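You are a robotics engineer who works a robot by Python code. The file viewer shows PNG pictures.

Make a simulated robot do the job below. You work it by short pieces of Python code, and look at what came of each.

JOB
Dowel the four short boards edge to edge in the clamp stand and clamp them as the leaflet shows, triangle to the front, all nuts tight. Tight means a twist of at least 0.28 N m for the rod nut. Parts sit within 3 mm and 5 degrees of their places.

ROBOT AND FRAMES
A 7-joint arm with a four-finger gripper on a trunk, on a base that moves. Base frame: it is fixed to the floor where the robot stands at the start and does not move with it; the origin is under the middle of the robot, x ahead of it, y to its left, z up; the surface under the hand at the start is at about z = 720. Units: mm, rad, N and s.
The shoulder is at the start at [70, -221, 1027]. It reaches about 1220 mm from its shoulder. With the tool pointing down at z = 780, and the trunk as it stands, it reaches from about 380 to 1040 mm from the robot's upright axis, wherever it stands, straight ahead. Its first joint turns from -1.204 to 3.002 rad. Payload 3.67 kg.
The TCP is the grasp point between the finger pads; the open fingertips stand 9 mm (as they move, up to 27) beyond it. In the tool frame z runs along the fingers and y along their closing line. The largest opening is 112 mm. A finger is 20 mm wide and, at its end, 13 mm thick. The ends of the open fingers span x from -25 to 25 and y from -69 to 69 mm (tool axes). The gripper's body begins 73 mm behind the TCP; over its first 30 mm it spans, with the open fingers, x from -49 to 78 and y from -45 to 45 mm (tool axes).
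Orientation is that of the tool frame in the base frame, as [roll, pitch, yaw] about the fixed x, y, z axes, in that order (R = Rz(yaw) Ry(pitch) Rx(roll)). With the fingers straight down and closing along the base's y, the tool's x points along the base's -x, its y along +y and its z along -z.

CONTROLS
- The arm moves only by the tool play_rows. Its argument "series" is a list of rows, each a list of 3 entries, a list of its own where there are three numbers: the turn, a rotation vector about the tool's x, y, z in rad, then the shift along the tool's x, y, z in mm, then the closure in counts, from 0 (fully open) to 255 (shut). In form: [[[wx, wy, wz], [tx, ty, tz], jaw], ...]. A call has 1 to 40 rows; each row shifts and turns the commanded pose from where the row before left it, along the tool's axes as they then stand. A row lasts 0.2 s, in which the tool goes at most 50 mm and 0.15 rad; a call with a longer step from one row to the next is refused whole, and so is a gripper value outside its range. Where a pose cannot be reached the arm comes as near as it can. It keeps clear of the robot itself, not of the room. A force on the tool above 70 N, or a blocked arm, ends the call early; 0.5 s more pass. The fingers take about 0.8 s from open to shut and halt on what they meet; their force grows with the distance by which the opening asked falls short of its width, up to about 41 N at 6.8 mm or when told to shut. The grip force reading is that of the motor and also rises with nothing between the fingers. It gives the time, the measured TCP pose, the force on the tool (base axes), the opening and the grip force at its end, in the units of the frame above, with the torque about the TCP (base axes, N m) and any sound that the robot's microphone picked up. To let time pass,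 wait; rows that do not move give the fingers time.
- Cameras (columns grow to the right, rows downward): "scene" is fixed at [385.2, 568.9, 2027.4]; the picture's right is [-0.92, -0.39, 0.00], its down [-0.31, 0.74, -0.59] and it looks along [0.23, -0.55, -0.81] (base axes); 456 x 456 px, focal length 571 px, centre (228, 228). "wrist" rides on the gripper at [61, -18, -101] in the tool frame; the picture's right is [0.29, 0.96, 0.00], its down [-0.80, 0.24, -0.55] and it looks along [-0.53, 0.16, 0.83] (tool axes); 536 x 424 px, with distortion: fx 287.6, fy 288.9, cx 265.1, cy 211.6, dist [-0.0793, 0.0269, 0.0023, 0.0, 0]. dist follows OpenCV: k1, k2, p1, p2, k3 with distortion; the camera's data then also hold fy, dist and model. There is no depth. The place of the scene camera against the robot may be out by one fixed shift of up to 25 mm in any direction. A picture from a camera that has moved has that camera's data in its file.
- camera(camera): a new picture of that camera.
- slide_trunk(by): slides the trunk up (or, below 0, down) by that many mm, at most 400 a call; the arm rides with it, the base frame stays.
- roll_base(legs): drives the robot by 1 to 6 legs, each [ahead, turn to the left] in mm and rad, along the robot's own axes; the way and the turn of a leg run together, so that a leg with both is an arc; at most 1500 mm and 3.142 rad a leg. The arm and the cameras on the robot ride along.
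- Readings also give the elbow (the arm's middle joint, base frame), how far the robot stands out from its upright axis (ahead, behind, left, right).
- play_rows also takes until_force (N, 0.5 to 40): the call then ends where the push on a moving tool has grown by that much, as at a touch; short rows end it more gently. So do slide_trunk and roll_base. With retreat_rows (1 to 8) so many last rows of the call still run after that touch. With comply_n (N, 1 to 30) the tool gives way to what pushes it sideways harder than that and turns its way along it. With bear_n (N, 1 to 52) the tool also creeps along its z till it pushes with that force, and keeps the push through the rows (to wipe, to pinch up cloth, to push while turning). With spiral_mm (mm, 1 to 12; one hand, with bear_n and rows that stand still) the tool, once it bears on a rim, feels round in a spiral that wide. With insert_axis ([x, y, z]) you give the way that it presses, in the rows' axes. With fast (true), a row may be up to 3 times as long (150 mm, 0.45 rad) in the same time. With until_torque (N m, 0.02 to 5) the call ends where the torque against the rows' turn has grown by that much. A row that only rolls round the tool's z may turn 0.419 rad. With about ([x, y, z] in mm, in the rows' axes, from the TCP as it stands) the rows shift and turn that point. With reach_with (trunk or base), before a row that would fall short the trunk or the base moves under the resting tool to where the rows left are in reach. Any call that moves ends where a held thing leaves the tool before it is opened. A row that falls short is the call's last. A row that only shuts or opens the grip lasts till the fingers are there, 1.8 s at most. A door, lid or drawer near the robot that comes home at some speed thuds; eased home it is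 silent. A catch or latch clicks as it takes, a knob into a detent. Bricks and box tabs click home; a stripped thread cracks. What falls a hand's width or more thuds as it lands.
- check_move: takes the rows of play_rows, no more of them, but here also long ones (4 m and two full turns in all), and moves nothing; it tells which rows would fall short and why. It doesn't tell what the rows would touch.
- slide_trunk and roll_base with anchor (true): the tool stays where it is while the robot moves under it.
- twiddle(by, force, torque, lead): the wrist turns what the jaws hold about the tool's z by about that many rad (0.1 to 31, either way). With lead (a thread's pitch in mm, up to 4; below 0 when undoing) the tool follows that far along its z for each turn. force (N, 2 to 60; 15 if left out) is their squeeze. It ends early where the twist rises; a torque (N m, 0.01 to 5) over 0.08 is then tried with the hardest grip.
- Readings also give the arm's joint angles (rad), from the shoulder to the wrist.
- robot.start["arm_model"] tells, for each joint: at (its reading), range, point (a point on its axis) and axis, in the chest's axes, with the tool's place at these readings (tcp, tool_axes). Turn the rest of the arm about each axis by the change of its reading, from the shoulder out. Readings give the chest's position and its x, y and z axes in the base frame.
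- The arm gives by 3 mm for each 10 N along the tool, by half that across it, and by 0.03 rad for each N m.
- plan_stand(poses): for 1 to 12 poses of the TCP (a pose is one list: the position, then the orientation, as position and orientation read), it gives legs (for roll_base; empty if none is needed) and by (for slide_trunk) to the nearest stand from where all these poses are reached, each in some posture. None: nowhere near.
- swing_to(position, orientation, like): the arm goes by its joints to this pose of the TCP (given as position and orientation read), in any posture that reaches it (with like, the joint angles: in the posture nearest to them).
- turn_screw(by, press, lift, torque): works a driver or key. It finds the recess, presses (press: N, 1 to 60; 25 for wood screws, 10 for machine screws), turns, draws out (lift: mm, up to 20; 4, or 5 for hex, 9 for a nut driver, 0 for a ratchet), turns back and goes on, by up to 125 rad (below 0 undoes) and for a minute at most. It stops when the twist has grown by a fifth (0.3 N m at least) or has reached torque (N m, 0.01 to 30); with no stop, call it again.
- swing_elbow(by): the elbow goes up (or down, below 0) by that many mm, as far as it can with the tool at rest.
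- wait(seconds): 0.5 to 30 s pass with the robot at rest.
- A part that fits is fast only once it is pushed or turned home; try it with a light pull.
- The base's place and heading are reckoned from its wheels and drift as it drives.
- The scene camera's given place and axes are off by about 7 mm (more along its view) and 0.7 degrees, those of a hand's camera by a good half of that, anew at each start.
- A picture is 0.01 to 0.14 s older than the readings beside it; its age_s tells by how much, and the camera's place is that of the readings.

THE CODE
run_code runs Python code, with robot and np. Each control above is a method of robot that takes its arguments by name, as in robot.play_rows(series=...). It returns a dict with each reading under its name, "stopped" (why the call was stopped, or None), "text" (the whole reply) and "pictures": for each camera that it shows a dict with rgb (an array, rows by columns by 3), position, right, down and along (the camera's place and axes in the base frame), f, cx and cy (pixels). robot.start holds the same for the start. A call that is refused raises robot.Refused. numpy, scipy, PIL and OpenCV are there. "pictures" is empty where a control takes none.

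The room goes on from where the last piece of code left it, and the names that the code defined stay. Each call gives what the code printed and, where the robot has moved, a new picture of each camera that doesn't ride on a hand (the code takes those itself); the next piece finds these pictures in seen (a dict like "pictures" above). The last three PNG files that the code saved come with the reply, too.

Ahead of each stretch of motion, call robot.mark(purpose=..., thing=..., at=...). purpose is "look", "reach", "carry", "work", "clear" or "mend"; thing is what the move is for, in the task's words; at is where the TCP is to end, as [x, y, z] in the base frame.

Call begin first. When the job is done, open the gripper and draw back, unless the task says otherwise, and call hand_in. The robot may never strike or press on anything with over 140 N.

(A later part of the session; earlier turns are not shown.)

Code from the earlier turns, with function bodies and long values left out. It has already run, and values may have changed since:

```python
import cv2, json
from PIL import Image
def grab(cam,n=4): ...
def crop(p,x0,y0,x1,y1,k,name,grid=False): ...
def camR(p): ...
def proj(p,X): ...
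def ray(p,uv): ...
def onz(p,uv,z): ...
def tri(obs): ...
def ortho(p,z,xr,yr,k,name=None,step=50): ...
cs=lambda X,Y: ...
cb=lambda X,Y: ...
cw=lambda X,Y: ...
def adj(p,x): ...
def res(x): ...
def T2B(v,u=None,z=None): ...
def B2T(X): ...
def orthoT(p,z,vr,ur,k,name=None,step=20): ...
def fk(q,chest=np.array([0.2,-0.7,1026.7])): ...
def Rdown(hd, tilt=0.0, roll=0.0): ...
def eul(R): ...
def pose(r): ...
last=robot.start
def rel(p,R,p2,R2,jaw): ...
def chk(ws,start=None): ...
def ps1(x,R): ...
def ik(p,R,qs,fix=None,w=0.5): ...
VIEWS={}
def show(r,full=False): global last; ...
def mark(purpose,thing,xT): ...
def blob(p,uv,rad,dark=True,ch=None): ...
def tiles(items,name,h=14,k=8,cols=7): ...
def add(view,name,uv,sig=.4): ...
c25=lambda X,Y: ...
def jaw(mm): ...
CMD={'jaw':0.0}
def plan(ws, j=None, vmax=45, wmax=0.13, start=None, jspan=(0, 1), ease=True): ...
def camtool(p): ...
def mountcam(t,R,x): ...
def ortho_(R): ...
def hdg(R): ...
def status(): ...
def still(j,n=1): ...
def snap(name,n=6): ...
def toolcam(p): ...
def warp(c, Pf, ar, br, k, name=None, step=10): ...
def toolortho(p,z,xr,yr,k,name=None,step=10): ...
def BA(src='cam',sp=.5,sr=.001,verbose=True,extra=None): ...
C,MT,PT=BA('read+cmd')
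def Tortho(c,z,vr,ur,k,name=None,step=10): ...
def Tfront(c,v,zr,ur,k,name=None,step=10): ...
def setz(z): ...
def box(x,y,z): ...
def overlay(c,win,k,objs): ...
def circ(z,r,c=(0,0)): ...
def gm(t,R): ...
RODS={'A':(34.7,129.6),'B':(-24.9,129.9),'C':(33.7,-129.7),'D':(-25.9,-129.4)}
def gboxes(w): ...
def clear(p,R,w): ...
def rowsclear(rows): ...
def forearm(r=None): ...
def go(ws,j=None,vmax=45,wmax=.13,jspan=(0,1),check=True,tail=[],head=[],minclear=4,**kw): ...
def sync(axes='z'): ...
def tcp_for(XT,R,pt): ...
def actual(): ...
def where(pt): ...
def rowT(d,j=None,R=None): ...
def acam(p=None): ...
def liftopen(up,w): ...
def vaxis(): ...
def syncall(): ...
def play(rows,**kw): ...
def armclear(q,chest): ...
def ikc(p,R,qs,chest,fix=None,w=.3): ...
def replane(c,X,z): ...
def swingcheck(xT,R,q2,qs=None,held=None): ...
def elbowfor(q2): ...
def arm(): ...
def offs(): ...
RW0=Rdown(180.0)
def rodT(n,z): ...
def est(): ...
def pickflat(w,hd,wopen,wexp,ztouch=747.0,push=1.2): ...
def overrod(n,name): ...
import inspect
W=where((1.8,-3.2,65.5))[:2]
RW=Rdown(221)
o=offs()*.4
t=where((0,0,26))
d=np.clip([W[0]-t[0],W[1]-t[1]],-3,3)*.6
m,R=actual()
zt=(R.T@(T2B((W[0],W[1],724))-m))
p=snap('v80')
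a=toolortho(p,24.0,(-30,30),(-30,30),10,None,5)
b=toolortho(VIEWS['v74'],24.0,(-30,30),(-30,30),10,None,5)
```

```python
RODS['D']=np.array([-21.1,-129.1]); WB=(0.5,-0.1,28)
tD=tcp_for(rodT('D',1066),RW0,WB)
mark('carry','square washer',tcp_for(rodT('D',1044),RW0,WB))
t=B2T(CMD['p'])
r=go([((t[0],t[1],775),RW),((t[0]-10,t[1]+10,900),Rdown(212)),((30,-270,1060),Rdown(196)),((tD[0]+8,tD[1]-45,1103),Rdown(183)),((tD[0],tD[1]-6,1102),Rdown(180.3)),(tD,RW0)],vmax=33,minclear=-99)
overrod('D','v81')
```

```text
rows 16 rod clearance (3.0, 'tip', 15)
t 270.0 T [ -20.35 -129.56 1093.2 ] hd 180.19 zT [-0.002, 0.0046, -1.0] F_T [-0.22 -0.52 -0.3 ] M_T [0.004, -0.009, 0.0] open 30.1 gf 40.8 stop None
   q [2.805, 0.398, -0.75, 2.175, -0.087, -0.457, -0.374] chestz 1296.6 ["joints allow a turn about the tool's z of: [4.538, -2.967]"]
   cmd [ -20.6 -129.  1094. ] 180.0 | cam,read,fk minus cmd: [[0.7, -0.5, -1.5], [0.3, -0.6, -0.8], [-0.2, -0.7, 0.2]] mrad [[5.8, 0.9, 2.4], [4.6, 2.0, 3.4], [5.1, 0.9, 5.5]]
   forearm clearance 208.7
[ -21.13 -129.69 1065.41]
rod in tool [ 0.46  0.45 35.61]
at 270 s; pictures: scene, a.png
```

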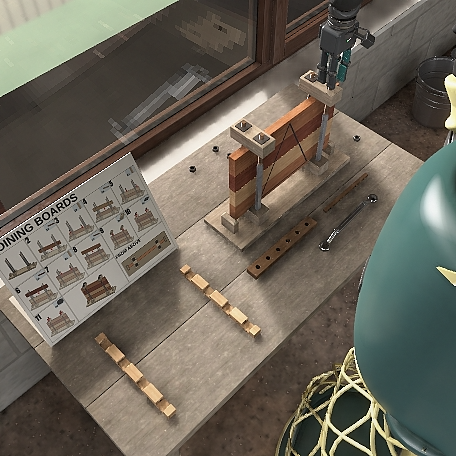

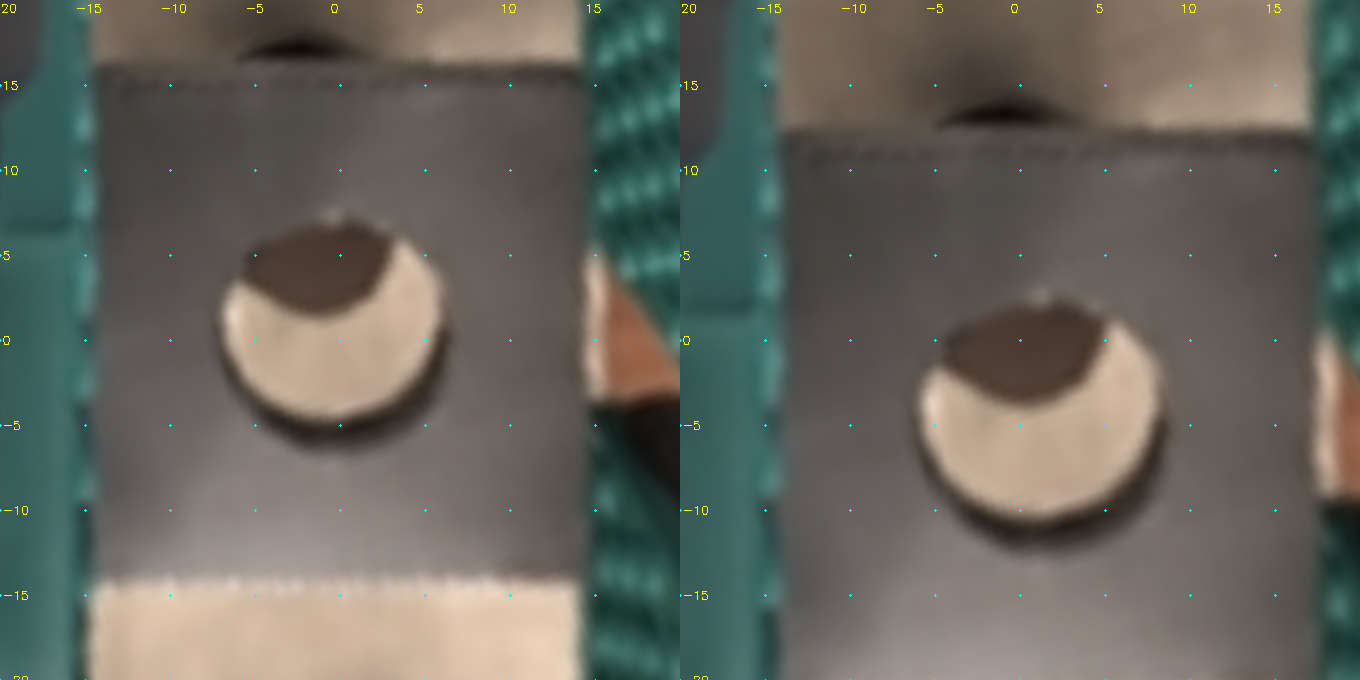

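```python
r=play([[[0,0,0],[0.7,0.6,3],255]]+[rowT((0,0,-2.8))]*9,until_force=6)
sync(); overrod('D','v82')
```

```text
t 272.5 T [ -20.35 -128.48 1071.3 ] hd 180.19 zT [-0.002, 0.0046, -1.0] F_T [ 1.4  -2.13 -0.6 ] M_T [-0.034, 0.03, -0.01] open 30.1 gf 40.3 stop stopped in row 10: the force on the tool changed by as much as was asked; the commanded pose now lies on the row's line, as far along as the tool got
   q [2.77, 0.422, -0.738, 2.18, -0.087, -0.414, -0.37] chestz 1296.6 ["joints allow a turn about the tool's z of: [4.538, -3.142]", "stopped in row 10: the force on the tool changed by as much as was asked; the commanded pose now lies on the row's line, as far along as the tool got"]
   cmd [ -21.3 -128.4 1065.8] 180.0 | cam,read,fk minus cmd: [[0.7, 1.3, 5.7], [0.9, -0.1, 5.5], [-1.2, 0.3, 6.1]] mrad [[6.9, 1.1, 2.3], [4.6, 2.0, 3.4], [5.1, 3.1, 3.4]]
   synced [ -21.3  -128.4  1071.63]
[ -21.87 -128.04 1043.66]
rod in tool [-0.23 -1.09 13.85]
at 273 s; pictures: scene, a.png
```

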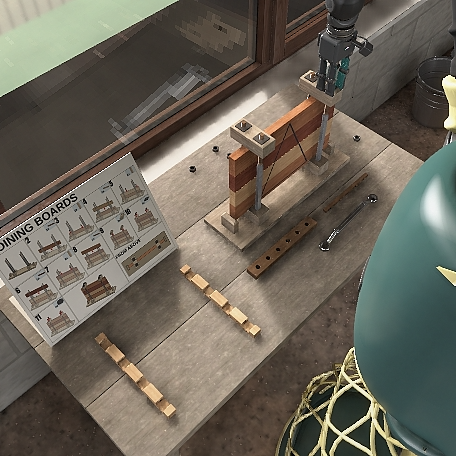

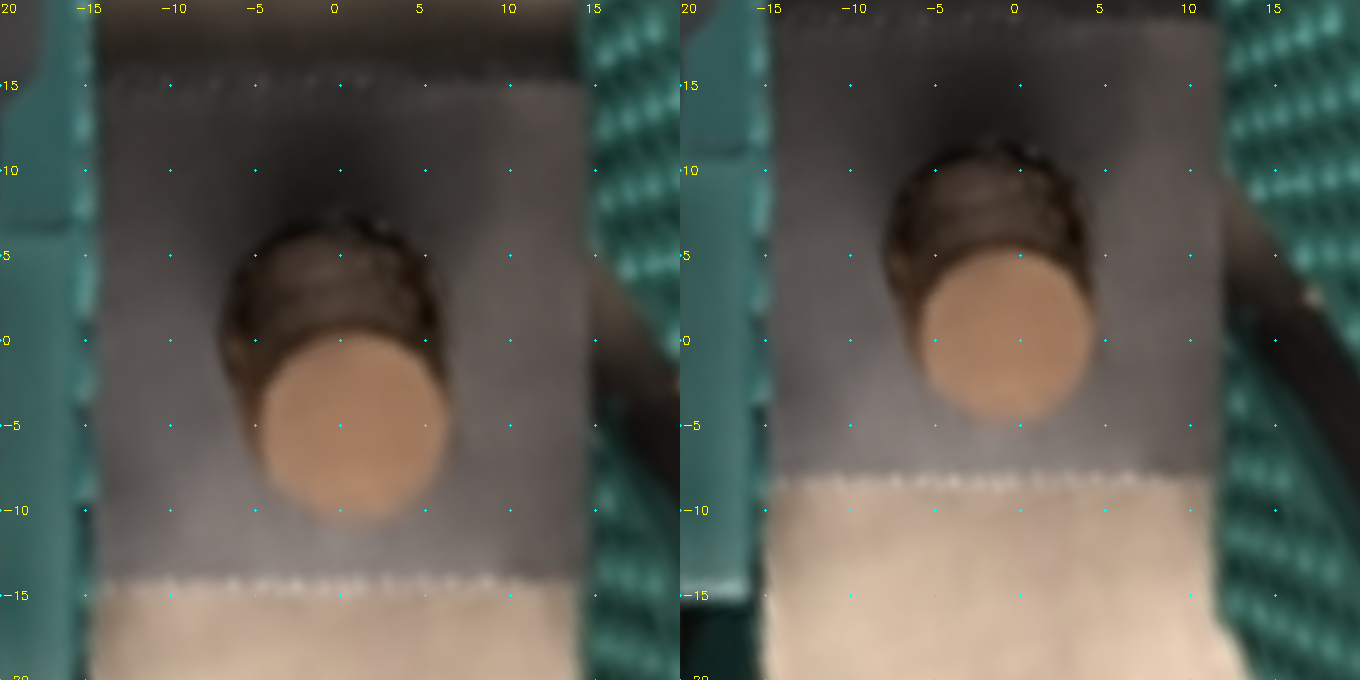

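```python
print('rod D',where((0.3,-0.7,13.85)))
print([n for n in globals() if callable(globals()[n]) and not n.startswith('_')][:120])
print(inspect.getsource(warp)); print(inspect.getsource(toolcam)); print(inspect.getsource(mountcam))
```

```text
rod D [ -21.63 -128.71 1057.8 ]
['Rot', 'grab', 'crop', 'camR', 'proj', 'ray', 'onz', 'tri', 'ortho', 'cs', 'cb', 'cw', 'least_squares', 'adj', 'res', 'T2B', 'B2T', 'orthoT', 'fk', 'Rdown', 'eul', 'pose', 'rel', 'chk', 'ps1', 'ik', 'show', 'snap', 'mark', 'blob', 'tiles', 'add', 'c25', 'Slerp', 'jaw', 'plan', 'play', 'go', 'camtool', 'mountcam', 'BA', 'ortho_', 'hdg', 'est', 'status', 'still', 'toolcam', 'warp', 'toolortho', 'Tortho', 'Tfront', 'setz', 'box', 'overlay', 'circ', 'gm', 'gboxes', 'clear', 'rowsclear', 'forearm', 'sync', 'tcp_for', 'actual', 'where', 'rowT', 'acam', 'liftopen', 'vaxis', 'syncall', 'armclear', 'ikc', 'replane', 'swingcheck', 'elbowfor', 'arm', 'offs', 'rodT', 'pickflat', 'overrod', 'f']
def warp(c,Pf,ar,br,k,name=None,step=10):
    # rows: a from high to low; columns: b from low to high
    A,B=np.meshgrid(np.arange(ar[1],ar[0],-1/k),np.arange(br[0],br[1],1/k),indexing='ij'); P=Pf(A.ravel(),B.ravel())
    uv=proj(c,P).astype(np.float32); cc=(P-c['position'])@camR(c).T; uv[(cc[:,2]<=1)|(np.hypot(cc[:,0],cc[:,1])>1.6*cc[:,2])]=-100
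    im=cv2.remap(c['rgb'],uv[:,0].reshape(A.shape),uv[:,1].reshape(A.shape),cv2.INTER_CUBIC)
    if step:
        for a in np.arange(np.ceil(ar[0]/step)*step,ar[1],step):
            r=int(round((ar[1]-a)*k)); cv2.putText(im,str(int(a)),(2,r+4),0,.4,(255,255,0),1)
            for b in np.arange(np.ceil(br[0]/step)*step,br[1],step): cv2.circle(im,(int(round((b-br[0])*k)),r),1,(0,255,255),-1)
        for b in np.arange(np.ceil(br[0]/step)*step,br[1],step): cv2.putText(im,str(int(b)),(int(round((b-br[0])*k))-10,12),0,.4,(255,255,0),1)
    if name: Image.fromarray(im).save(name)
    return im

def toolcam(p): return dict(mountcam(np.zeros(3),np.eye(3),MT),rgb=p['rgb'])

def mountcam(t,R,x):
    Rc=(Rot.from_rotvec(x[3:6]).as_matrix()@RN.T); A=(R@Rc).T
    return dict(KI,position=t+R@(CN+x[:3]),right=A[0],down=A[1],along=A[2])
at 273 s; pictures: none, as the robot has not moved
```

```python
res_=[]
for k,q in VIEWS.items():
    if q['rgb'].shape[:2]!=(424,536) or 'tcp' not in q: continue
    cam=dict(mountcam(q['tcp'],q['R'],MT),rgb=q['rgb'])
    for n in RODS:
        P=T2B(np.array([rodT(n,1048),rodT(n,1049)])); cc=(P-cam['position'])@camR(cam).T
        if cc[0,2]<10: continue
        uv=proj(cam,P)
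        if 10<uv[0,0]<526 and 10<uv[0,1]<300 and np.hypot(*cc[0,:2])<1.3*cc[0,2]: res_.append((round(float(np.linalg.norm(uv[1]-uv[0])),2),k,n,np.round(uv[0]).tolist()))
res_.sort(reverse=True); print(res_[:16])
ims=[]
for s_,k,n,uv in res_[:12]:
    q=VIEWS[k]; x,y=int(np.clip(uv[0],45,490)),int(np.clip(uv[1],45,378)); im=cv2.resize(q['rgb'][y-45:y+45,x-45:x+45],None,fx=4,fy=4,interpolation=cv2.INTER_CUBIC); cv2.putText(im,k+n+' '+str(s_),(5,20),0,.6,(255,255,0),2); ims.append(im)
Image.fromarray(np.vstack([np.hstack(ims[i:i+4]) for i in (0,4,8)])).save('a.png')
```

```text
[(3.75, 'v41', 'C', [123.0, 72.0]), (3.44, 'v40', 'D', [461.0, 158.0]), (2.57, 'v39', 'D', [430.0, 160.0]), (1.77, 'v40', 'C', [162.0, 63.0]), (1.52, 'v52', 'C', [248.0, 262.0]), (1.43, 'v58', 'A', [251.0, 249.0]), (1.19, 'v82', 'C', [237.0, 261.0]), (1.19, 'v68', 'A', [236.0, 260.0]), (1.19, 'v39', 'C', [182.0, 82.0]), (1.08, 'v4', 'A', [69.0, 191.0]), (1.04, 'v52', 'D', [290.0, 144.0]), (1.03, 'v67', 'A', [239.0, 244.0]), (1.01, 'v66', 'A', [245.0, 244.0]), (0.98, 'v81', 'C', [241.0, 238.0]), (0.93, 'v82', 'D', [266.0, 173.0]), (0.93, 'v64', 'A', [266.0, 173.0])]
at 273 s; pictures: a.png
```

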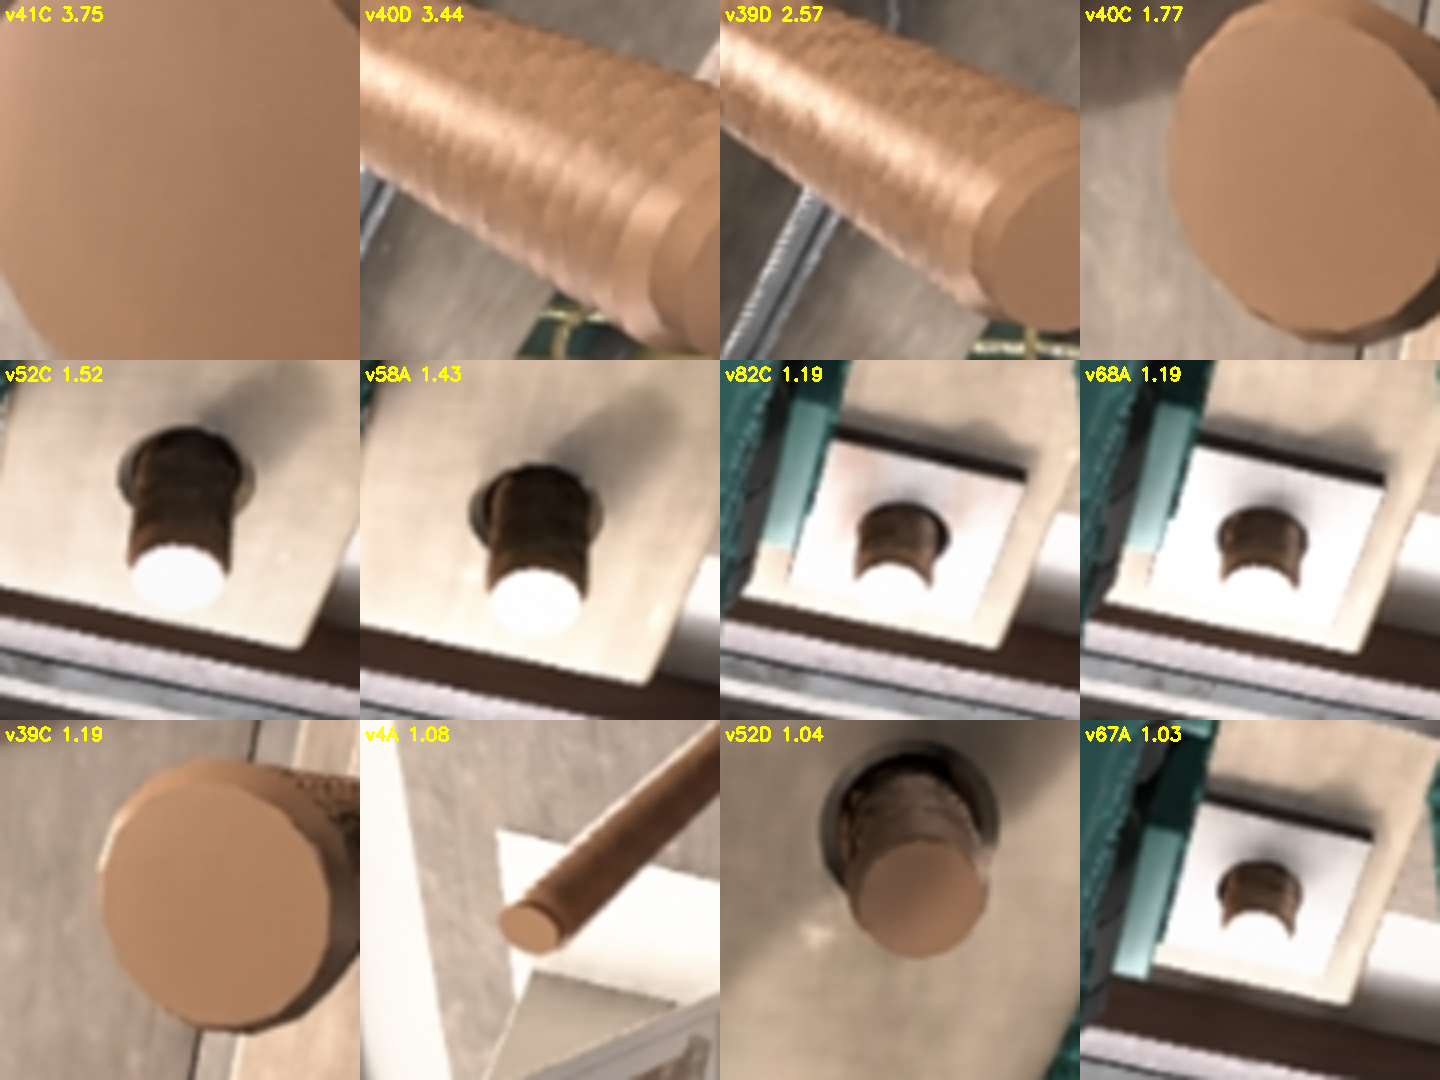

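```python
RODS['D']=np.array([-21.4,-128.8])
mark('clear','square washer',(-21,-128,1102))
t=liftopen(1,42)
W=np.array([-26.5,-329.0]); RW=Rdown(185)
mark('reach','rod nut',(W[0],W[1],751))
r=go([((t[0],t[1],1100),RW0),((t[0],t[1]-35,1106),Rdown(181)),((-25,-285,1040),Rdown(183)),((W[0],W[1],880),RW),((W[0],W[1],800),RW)],j=jaw(34),jspan=(.4,1),vmax=42,minclear=-99)
print(arm(),where((0,0,0)))
p=snap('v83'); m,R=actual(); zt=(R.T@(T2B((W[0],W[1],730.5))-m)); print(zt)
toolortho(p,zt[2],(-20,20),(-20,20),18,'b.png',5)
```

```text
t 273.3 T [ -20.5  -129.19 1073.1 ] hd 180.19 zT [-0.002, 0.0046, -1.0] F_T [-0.5  -0.63  0.  ] M_T [-0.058, 0.009, 0.01] open 42.2 gf 0.0 stop None
   q [2.772, 0.421, -0.738, 2.178, -0.087, -0.417, -0.37] chestz 1296.6 ["joints allow a turn about the tool's z of: [4.538, -3.142]"]
   cmd [ -21.3  -128.4  1072.63] 180.0 | cam,read,fk minus cmd: [[0.8, 0.7, -0.5], [0.8, -0.8, 0.5], [-0.0, 0.3, 0.9]] mrad [[4.8, 3.0, 3.9], [4.6, 2.0, 3.4], [5.1, 1.8, 3.8]]
   synced [ -21.16 -128.63 1073.04]
rows 12 rod clearance (-6.0, 'tip', 0)
t 277.5 T [ -26.42 -327.55  797.4 ] hd 184.89 zT [-0.0008, -0.0027, -1.0] F_T [0.28 0.11 0.3 ] M_T [-0.004, 0.063, 0.01] open 33.8 gf 0.0 stop None
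   q [2.436, 0.977, -0.714, 1.789, -0.274, -0.222, -0.567] chestz 1297.1 ["joints allow a turn about the tool's z of: [4.887, -3.142]"]
   cmd [ -26.5 -329.   800. ] 185.0 | cam,read,fk minus cmd: [[0.4, 1.4, -1.5], [0.1, 1.5, -2.6], [0.3, 1.8, -2.1]] mrad [[-3.9, 0.5, -4.2], [-2.7, 0.8, -1.9], [-3.2, 2.3, -3.8]]
   forearm clearance 137.3
88.2 [ -26.51 -327.59  797.98]
[ 0.01 -1.19 67.49]
at 277 s; pictures: scene, b.png
```

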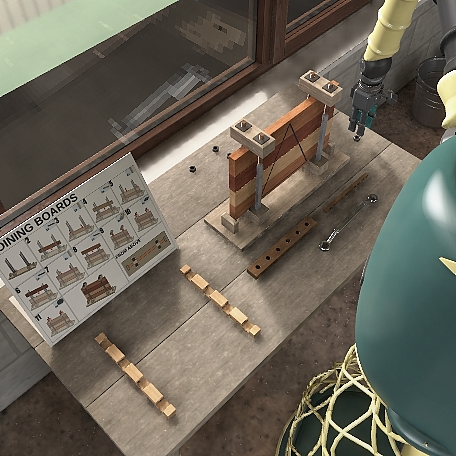

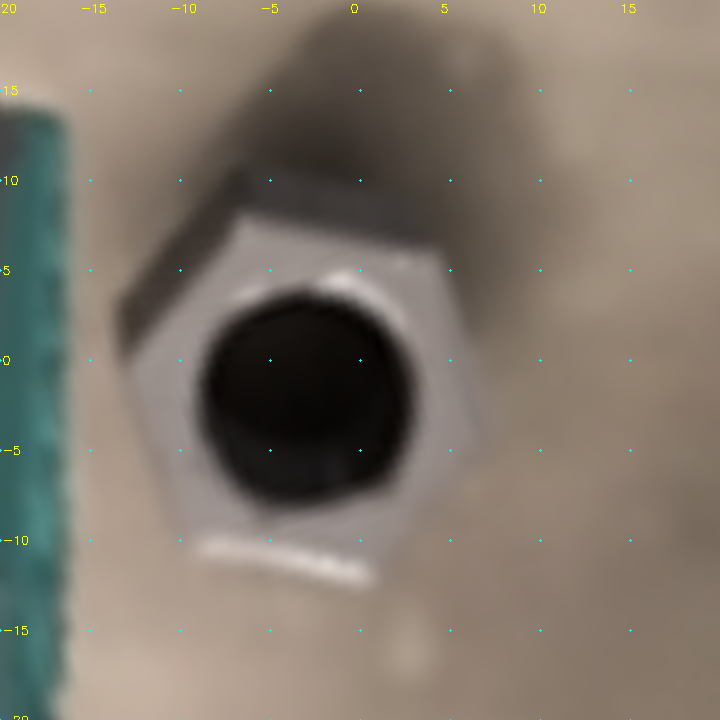

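```python
W=where((-2.2,-2.9,67.5))[:2]; print(W); RW=Rdown(172.8)
o=offs()*.5
r=go([((W[0]+o[0],W[1]+o[1],765),RW),((W[0]+o[0],W[1]+o[1],752.3),RW)],j=jaw(30),vmax=14)
print(where((0,0,0)),where((0,0,24)))
def nutview(name,z=None):
    p=snap(name); m,R=actual()
    if z is None: z=(R.T@(T2B((W[0],W[1],730.5))-m)); print('nut top in tool',z); z=z[2]
    toolortho(p,z,(-20,20),(-20,20),18,'b.png',5); return p
p=nutview('v84')
```

```text
[ -24.16 -330.52]
rows 5 rod clearance (145.6, 'ball', 0)
t 280.1 T [ -23.85 -329.1   751.7 ] hd 172.69 zT [-0.0034, 0.0051, -1.0] F_T [-0.02 -0.22 -0.4 ] M_T [-0.019, -0.007, -0.03] open 29.6 gf 0.0 stop None
   q [2.306, 1.012, -0.621, 1.74, -0.183, -0.188, -0.433] chestz 1296.7 ["joints allow a turn about the tool's z of: [4.538, -3.316]"]
   cmd [ -24.15 -331.22  752.3 ] 172.8 | cam,read,fk minus cmd: [[-0.3, 2.2, -1.1], [0.3, 2.1, -0.6], [0.5, 2.4, -0.8]] mrad [[3.2, 3.3, -3.9], [5.1, 3.4, -2.0], [4.2, 0.4, -3.7]]
   forearm clearance 131.3
[ -24.21 -329.13  751.61] [ -24.26 -329.03  727.61]
nut top in tool [-0.29 -1.45 21.1 ]
at 280 s; pictures: scene, b.png
```

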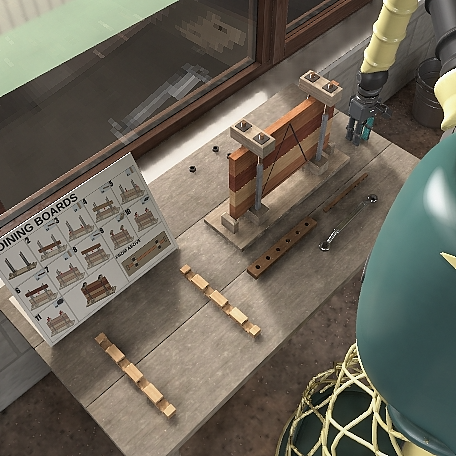

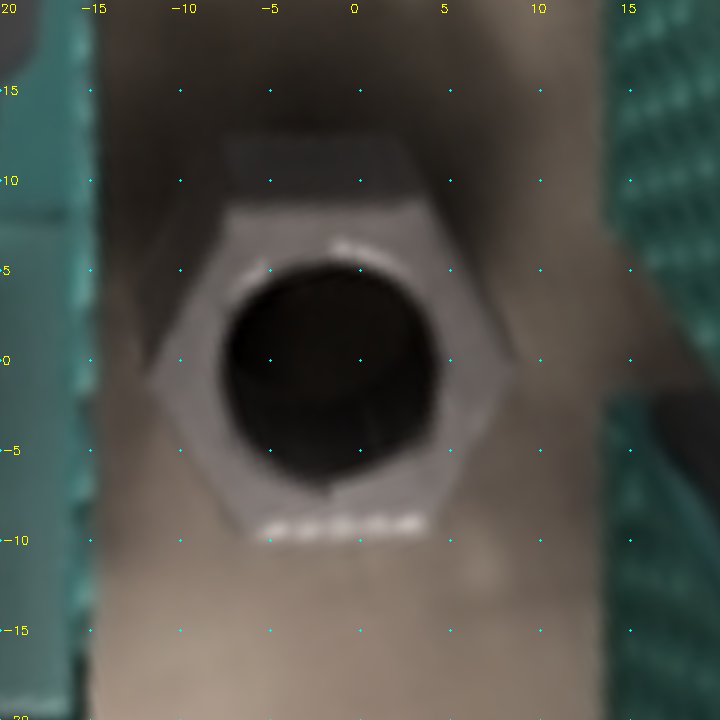

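```python
r=play([[[0,0,0],[-0.3,-0.8,0],jaw(23)]]+still(255))
p=nutview('v85')
crop(p,190,90,350,250,5,'a.png')
```

```text
t 282.1 T [ -22.57 -330.95  751.2 ] hd 172.69 zT [-0.0034, 0.0051, -1.0] F_T [-0.04  0.09  1.5 ] M_T [0.024, 0.021, -0.03] open 16.1 gf 40.8 stop None
   q [2.297, 1.03, -0.609, 1.714, -0.187, -0.209, -0.44] chestz 1297.1 ["joints allow a turn about the tool's z of: [4.538, -3.316]"]
   cmd [ -23.95 -332.05  752.3 ] 172.8 | cam,read,fk minus cmd: [[0.5, 2.4, -1.6], [1.4, 1.1, -1.1], [0.1, 2.4, -1.1]] mrad [[6.5, 1.3, -3.3], [5.1, 3.4, -2.0], [7.1, 2.0, -2.9]]
nut top in tool [ 0.59 -0.4  20.68]
at 282 s; pictures: scene, b.png, a.png
```

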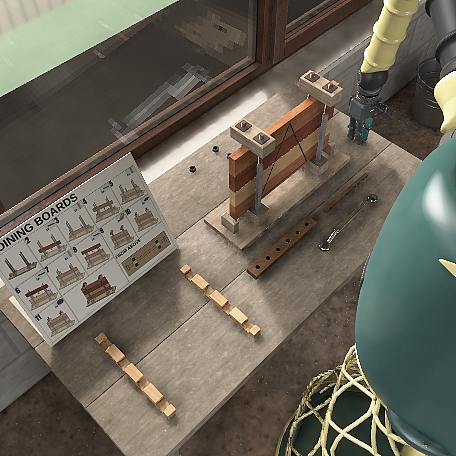

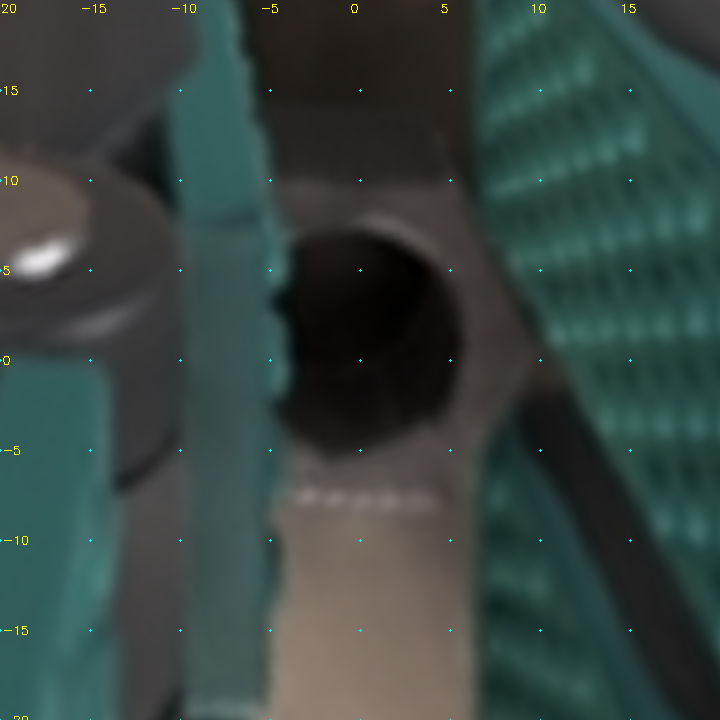

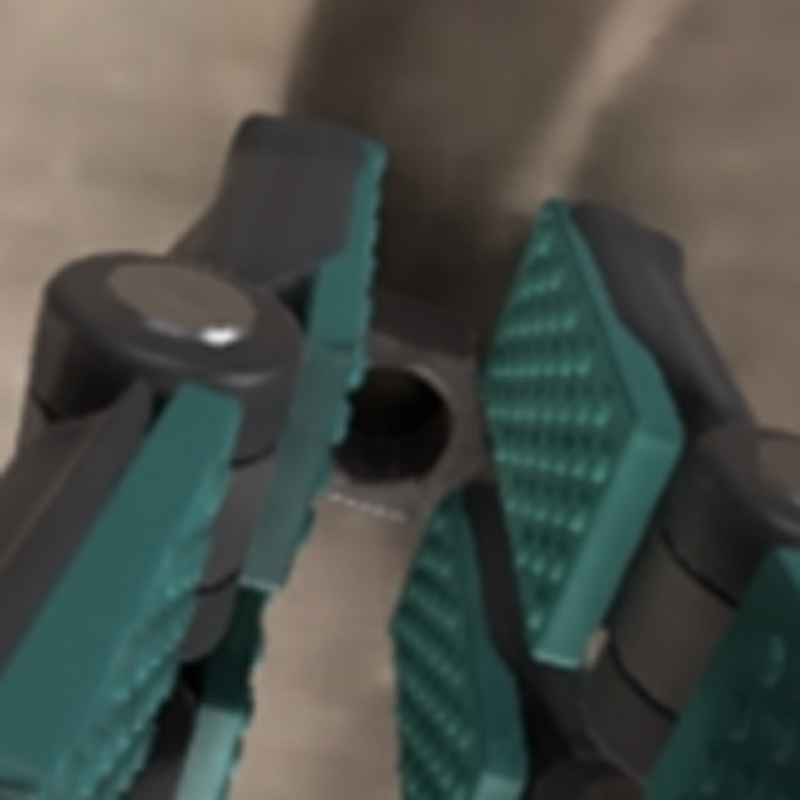

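```python
NB=(0.3,-0.2,31.2)
tD=tcp_for(rodT('D',1057.8+34),RW0,NB)
mark('carry','rod nut',tcp_for(rodT('D',1057),RW0,NB))
t=B2T(CMD['p'])
r=go([((t[0],t[1],790),RW),((t[0],t[1]+8,920),Rdown(174)),((-22,-270,1075),Rdown(177)),((tD[0],tD[1]-45,1128),Rdown(179.5)),((tD[0],tD[1]-4,1128),RW0),(tD,RW0)],vmax=40,minclear=-99)
def rodlook(n,name,xr=(-20,40),yr=(-30,30),k=11):
    print('nut bottom',where(NB)); m,R=actual(); rt=R.T@(T2B(rodT(n,1057.8))-m); print('rod in tool',rt)
    p=snap(name); p['rt']=rt
    a=toolortho(p,rt[2],xr,yr,k,None,5); b=toolortho(p,rt[2]+14.3,xr,yr,k,None,5); Image.fromarray(np.hstack([a,b])).save('a.png'); return p
p=rodlook('D','v86')
toolortho(VIEWS['v82'],13.85+14.3,(-20,40),(-30,30),11,'b.png',5);
```

```text
rows 14 rod clearance (32.0, 'tip', 13)
t 285.5 T [ -20.38 -130.   1122.7 ] hd 179.96 zT [0.001, 0.0066, -1.0] F_T [-0.26 -0.97 -0.6 ] M_T [0.028, 0.011, 0.02] open 16.1 gf 40.4 stop None
   q [2.845, 0.356, -0.764, 2.175, -0.07, -0.51, -0.384] chestz 1296.1 ["joints allow a turn about the tool's z of: [4.538, -2.967]"]
   cmd [ -21.1 -128.6 1123. ] 180.0 | cam,read,fk minus cmd: [[0.9, 0.7, 0.2], [0.7, -1.4, -0.3], [-0.4, 0.8, 0.2]] mrad [[5.0, -1.9, -1.8], [6.6, -1.0, -0.6], [4.6, -1.5, 1.2]]
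   forearm clearance 238.2
nut bottom [ -21.17 -128.89 1091.92]
rod in tool [ 0.58 -0.29 65.32]
at 286 s; pictures: scene, a.png, b.png
```

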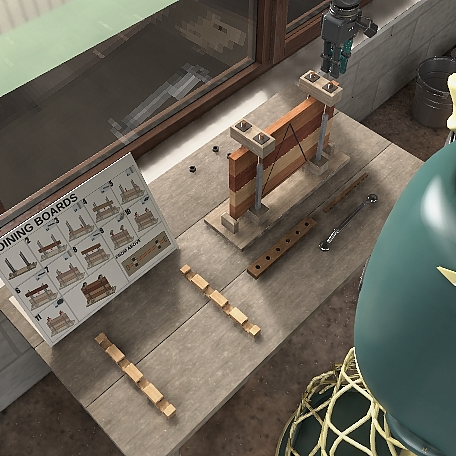

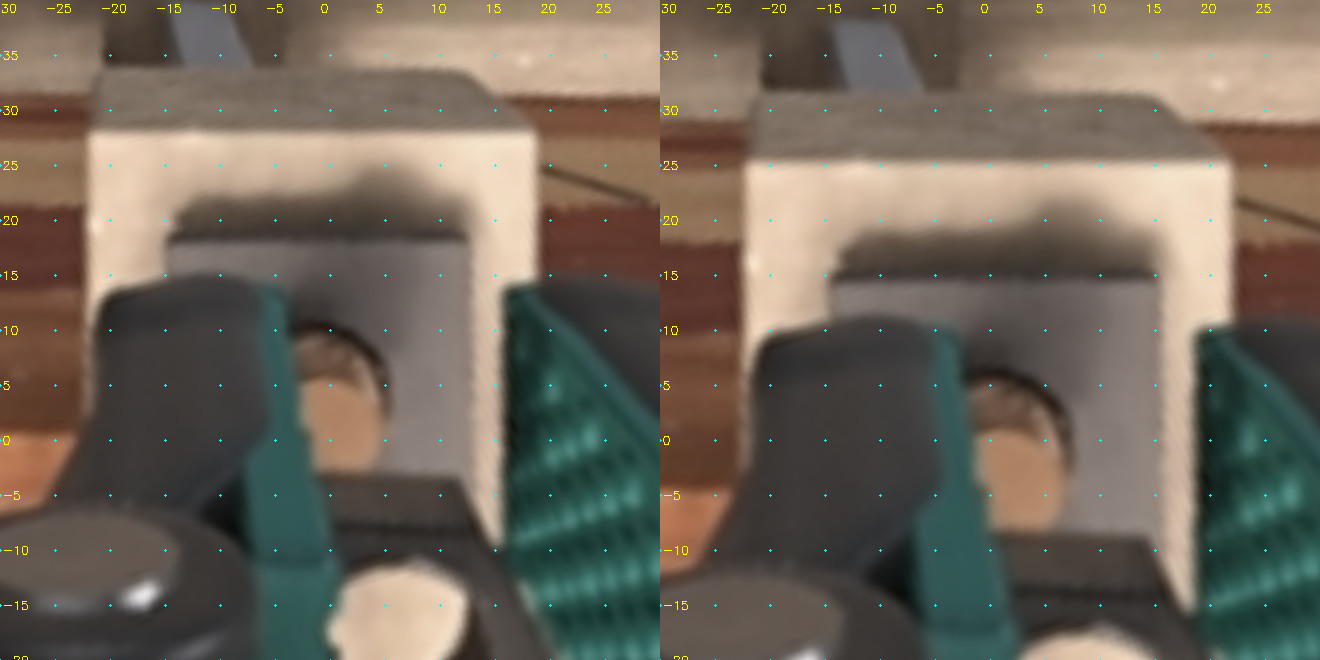

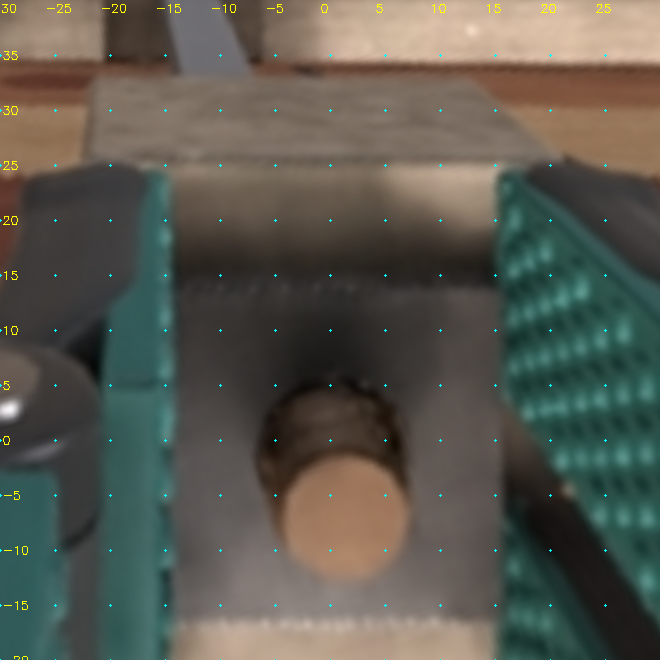

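```python
r=play([rowT((0,0,-8)),rowT((0,0,-12)),rowT((0,0,-7)),rowT((0,0,-3))])
p=rodlook('D','v87')
```

```text
t 286.8 T [ -22.28 -129.04 1092.  ] hd 179.96 zT [0.001, 0.0046, -1.0] F_T [-0.33 -0.78 -1.1 ] M_T [0.033, 0.024, -0.01] open 16.1 gf 40.7 stop None
   q [2.801, 0.393, -0.752, 2.182, -0.072, -0.449, -0.382] chestz 1296.1 ["joints allow a turn about the tool's z of: [4.538, -2.967]"]
   cmd [ -21.1 -128.6 1093. ] 180.0 | cam,read,fk minus cmd: [[-0.0, -1.0, -1.1], [-1.2, -0.4, -1.0], [-1.9, 1.4, -0.5]] mrad [[3.9, -1.3, -2.9], [4.6, -1.0, -0.6], [4.7, -0.3, 0.0]]
nut bottom [ -22.65 -128.86 1061.02]
rod in tool [-0.95 -0.15 34.42]
at 287 s; pictures: scene, a.png
```

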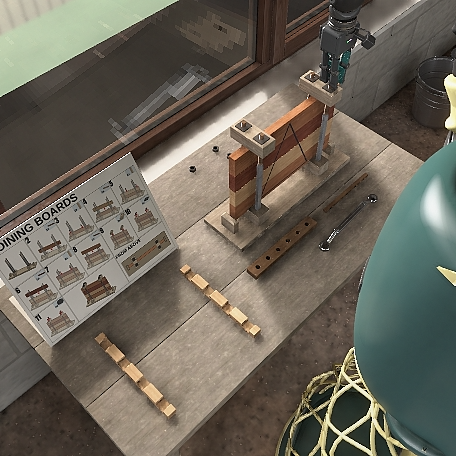

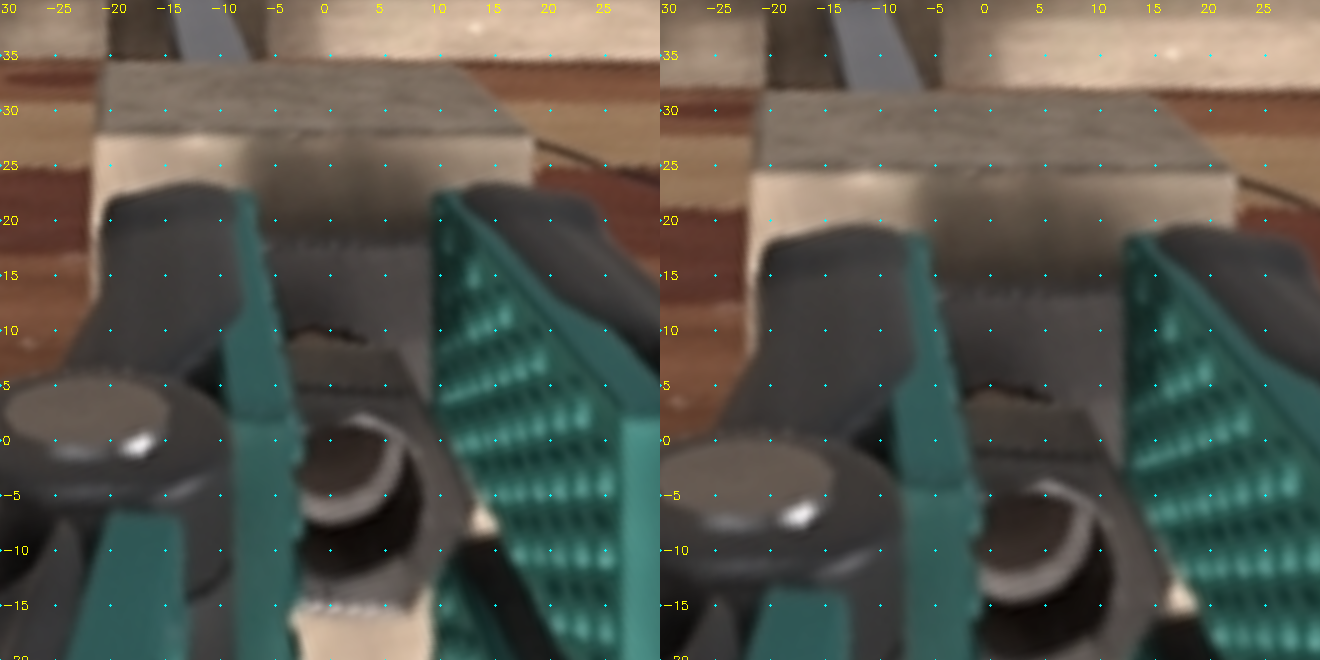

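```python
r=play([[[0,0,0],[-0.6,0.1,1.2],255]]+[rowT((0,0,-1.5))]*7,until_force=5)
sync(); p=rodlook('D','v88',(-15,15),(-15,15),22); print(last['text'])
```

```text
t 288.3 T [ -20.33 -129.33 1086.7 ] hd 179.96 zT [0.001, 0.0066, -1.0] F_T [-2.17  0.31  0.6 ] M_T [0.007, 0.035, -0.03] open 16.1 gf 40.9 stop stopped in row 5: the force on the tool changed by as much as was asked; the commanded pose now lies on the row's line, as far along as the tool got
   q [2.793, 0.401, -0.75, 2.18, -0.072, -0.438, -0.382] chestz 1297.0 ["joints allow a turn about the tool's z of: [4.538, -3.142]", "stopped in row 5: the force on the tool changed by as much as was asked; the commanded pose now lies on the row's line, as far along as the tool got"]
   cmd [ -20.5 -128.5 1081.3] 180.0 | cam,read,fk minus cmd: [[-1.0, -0.2, 5.4], [0.2, -0.8, 5.4], [-1.2, -0.1, 7.0]] mrad [[5.0, -3.3, -0.9], [6.6, -1.0, -0.6], [4.4, -2.9, -0.9]]
   synced [ -20.5  -128.5  1087.22]
nut bottom [ -21.56 -129.1  1056.1 ]
rod in tool [ 0.14  0.11 29.5 ]
time: 288.3
position: [613.2, -613.6, 1086.7]
orientation: [3.135, 0.001, 2.757]
force: [-1.9, 1.1, 0.6]
moment: [0.02, 0.03, -0.03]
opening: 16.1
grip_force: 40.9
joint angles: [2.793, 0.401, -0.75, 2.18, -0.072, -0.438, -0.382]
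elbow: [440.7, -450.7, 1729.6]
joints allow a turn about the tool's z of: [4.538, -3.142]
trunk travel left (down, up): [-745.0, 95.0]
robot x, y, heading: [187.4, -1.7, -0.004]
stands out: [495.0, 280.0, 300.0, 682.0]
chest position: [186.1, -1.0, 1297.0]
chest axes: [[1.0, -0.0009, 0.0001], [0.0009, 1.0, 0.0004], [-0.0001, -0.0004, 1.0]]
stopped in row 5: the force on the tool changed by as much as was asked; the commanded pose now lies on the row's line, as far along as the tool got
at 288 s; pictures: scene, a.png
```

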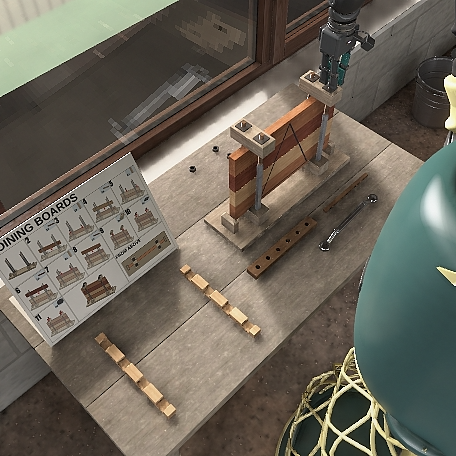

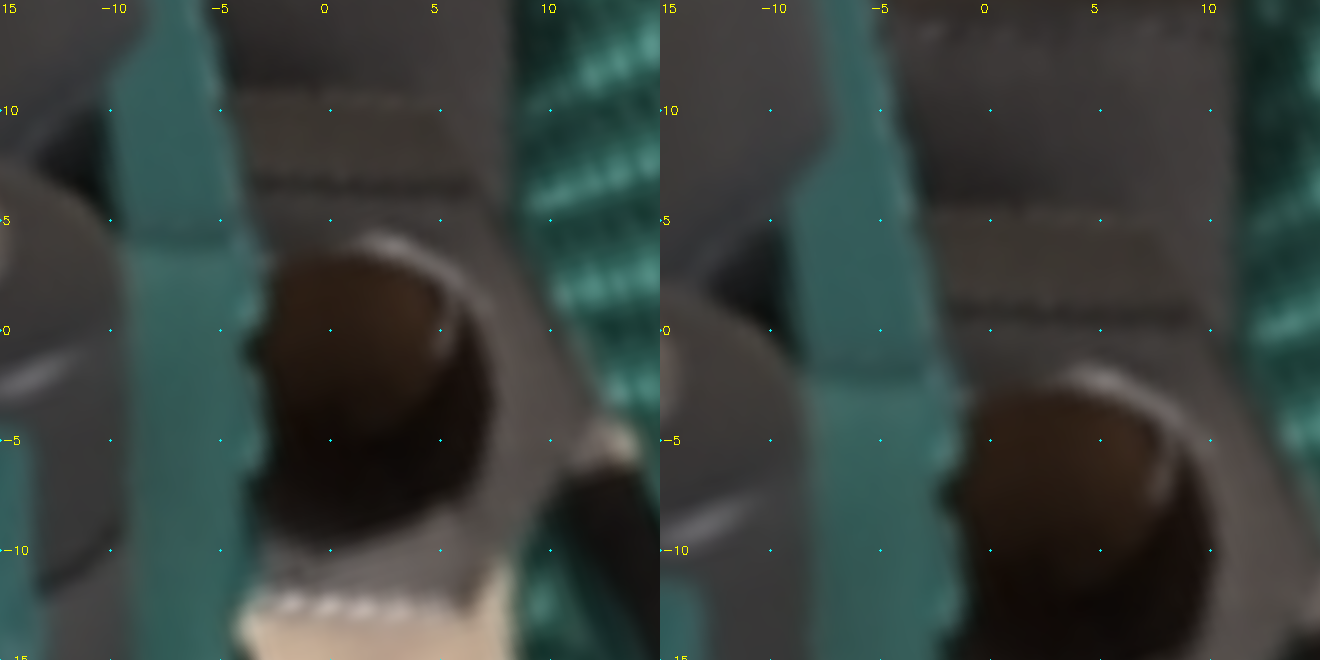

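```python
mark('work','rod nut',tcp_for(rodT('D',1047.7),RW0,NB))
r=robot.twiddle(by=12.6,lead=1.75,force=15); show(r); print(r['text']); status()
p=snap('v89'); Image.fromarray(cv2.resize(p['rgb'],None,fx=2,fy=2,interpolation=cv2.INTER_CUBIC)).save('b.png')
m,R=actual(); rt=R.T@(T2B(rodT('D',1057.8))-m); print(rt, B2T(m), hdg(R))
toolortho(p,21.6,(-20,20),(-20,20),18,'a.png',5);
```

```text
t 323.0 T [ -21.1  -128.24 1085.2 ] hd 357.36 zT [0.0064, 0.0093, -0.9999] F_T [-1.02 -0.41  0.  ] M_T [0.011, -0.028, 0.01] open 24.7 gf 0.0 stop None
   q [2.389, 0.066, -0.976, 2.182, 1.002, -0.707, 1.854] chestz 1297.5 ['mean force: [-0.03, -0.09, -0.14]', 'fingers rolled: 12.601', 'strokes: 5']
time: 323.0
position: [612.9, -612.3, 1085.2]
orientation: [-3.132, -0.006, -0.43]
force: [-1.1, 0.0, 0.0]
mean force: [-0.03, -0.09, -0.14]
moment: [0.0, -0.03, 0.01]
opening: 24.7
grip_force: 0.0
joint angles: [2.389, 0.066, -0.976, 2.182, 1.002, -0.707, 1.854]
elbow: [622.1, -288.9, 1662.0]
trunk travel left (down, up): [-745.0, 95.0]
robot x, y, heading: [187.4, -1.7, -0.004]
stands out: [528.0, 280.0, 300.0, 674.0]
chest position: [186.4, -1.1, 1297.5]
chest axes: [[1.0, -0.0011, -0.0001], [0.0011, 1.0, 0.0005], [0.0001, -0.0005, 1.0]]
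fingers rolled: 12.601
strokes: 5
   cmd [ -20.5  -128.5  1087.22] 180.0 | cam,read,fk minus cmd: [[-0.1, 1.7, -1.9], [-0.6, 0.3, -2.0], [-1.2, 0.1, -1.8]] mrad [[-6.6, -14.8, 3094.8], [-9.6, -14.6, 3095.5], [-9.0, -12.5, 3096.8]]
[-0.14  1.04 27.59] [ -21.37 -128.01 1085.4 ] 357.37346361979627
at 323 s; pictures: scene, b.png, a.png
```

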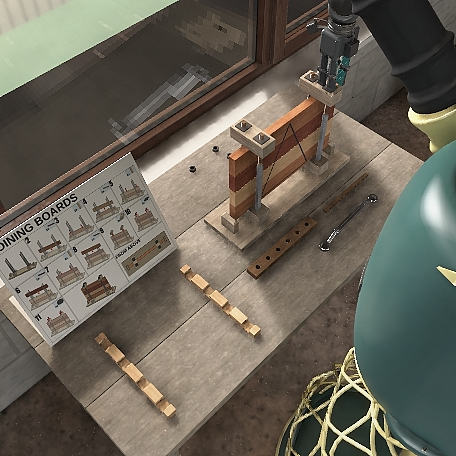

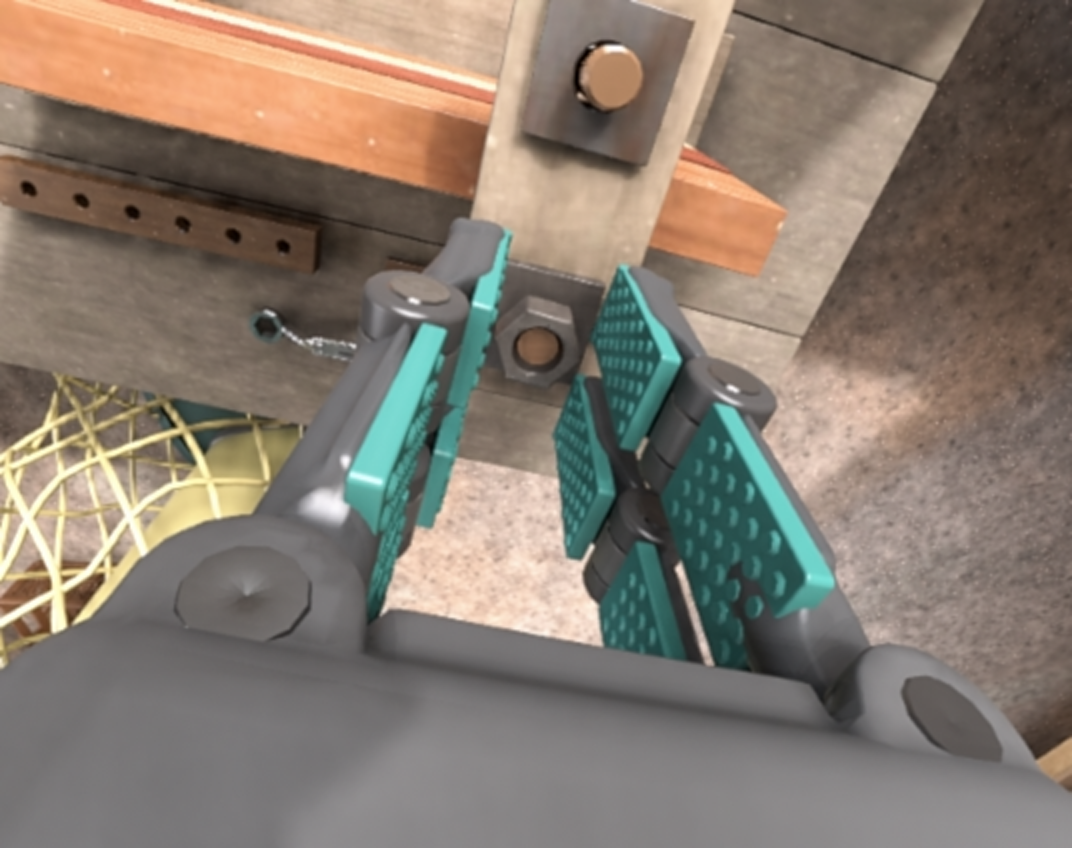

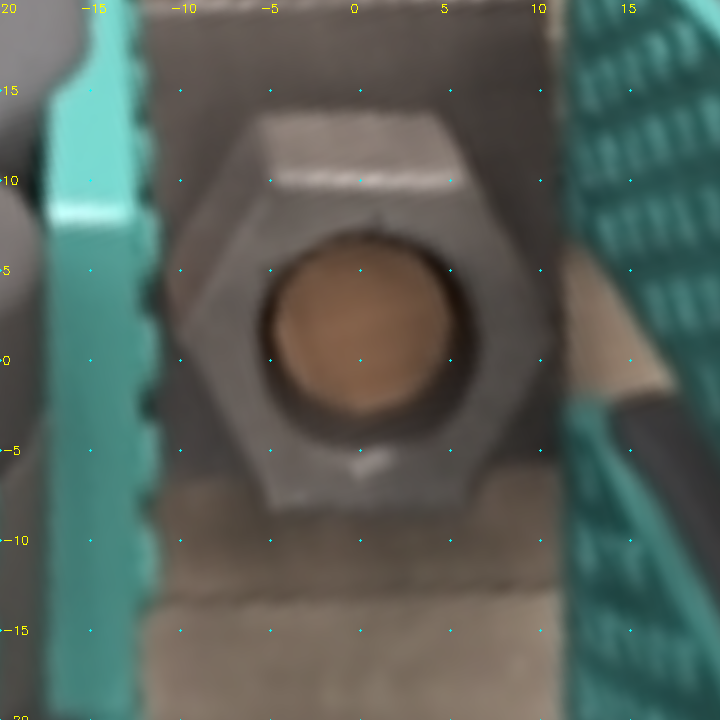

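```python
p=VIEWS['v89']
a=toolortho(p,27.6,(45,75),(-15,15),20,None,5); b=toolortho(p,27.6,(-15,15),(-15,15),20,None,5)
c_=toolortho(VIEWS['v77'],14.3,(45,75),(-15,15),20,None,5); d_=toolortho(VIEWS['v77'],14.3,(-15,15),(-15,15),20,None,5)
Image.fromarray(np.vstack([np.hstack([a,b]),np.hstack([c_,d_])])).save('a.png')
```

```text
at 323 s; pictures: a.png
```

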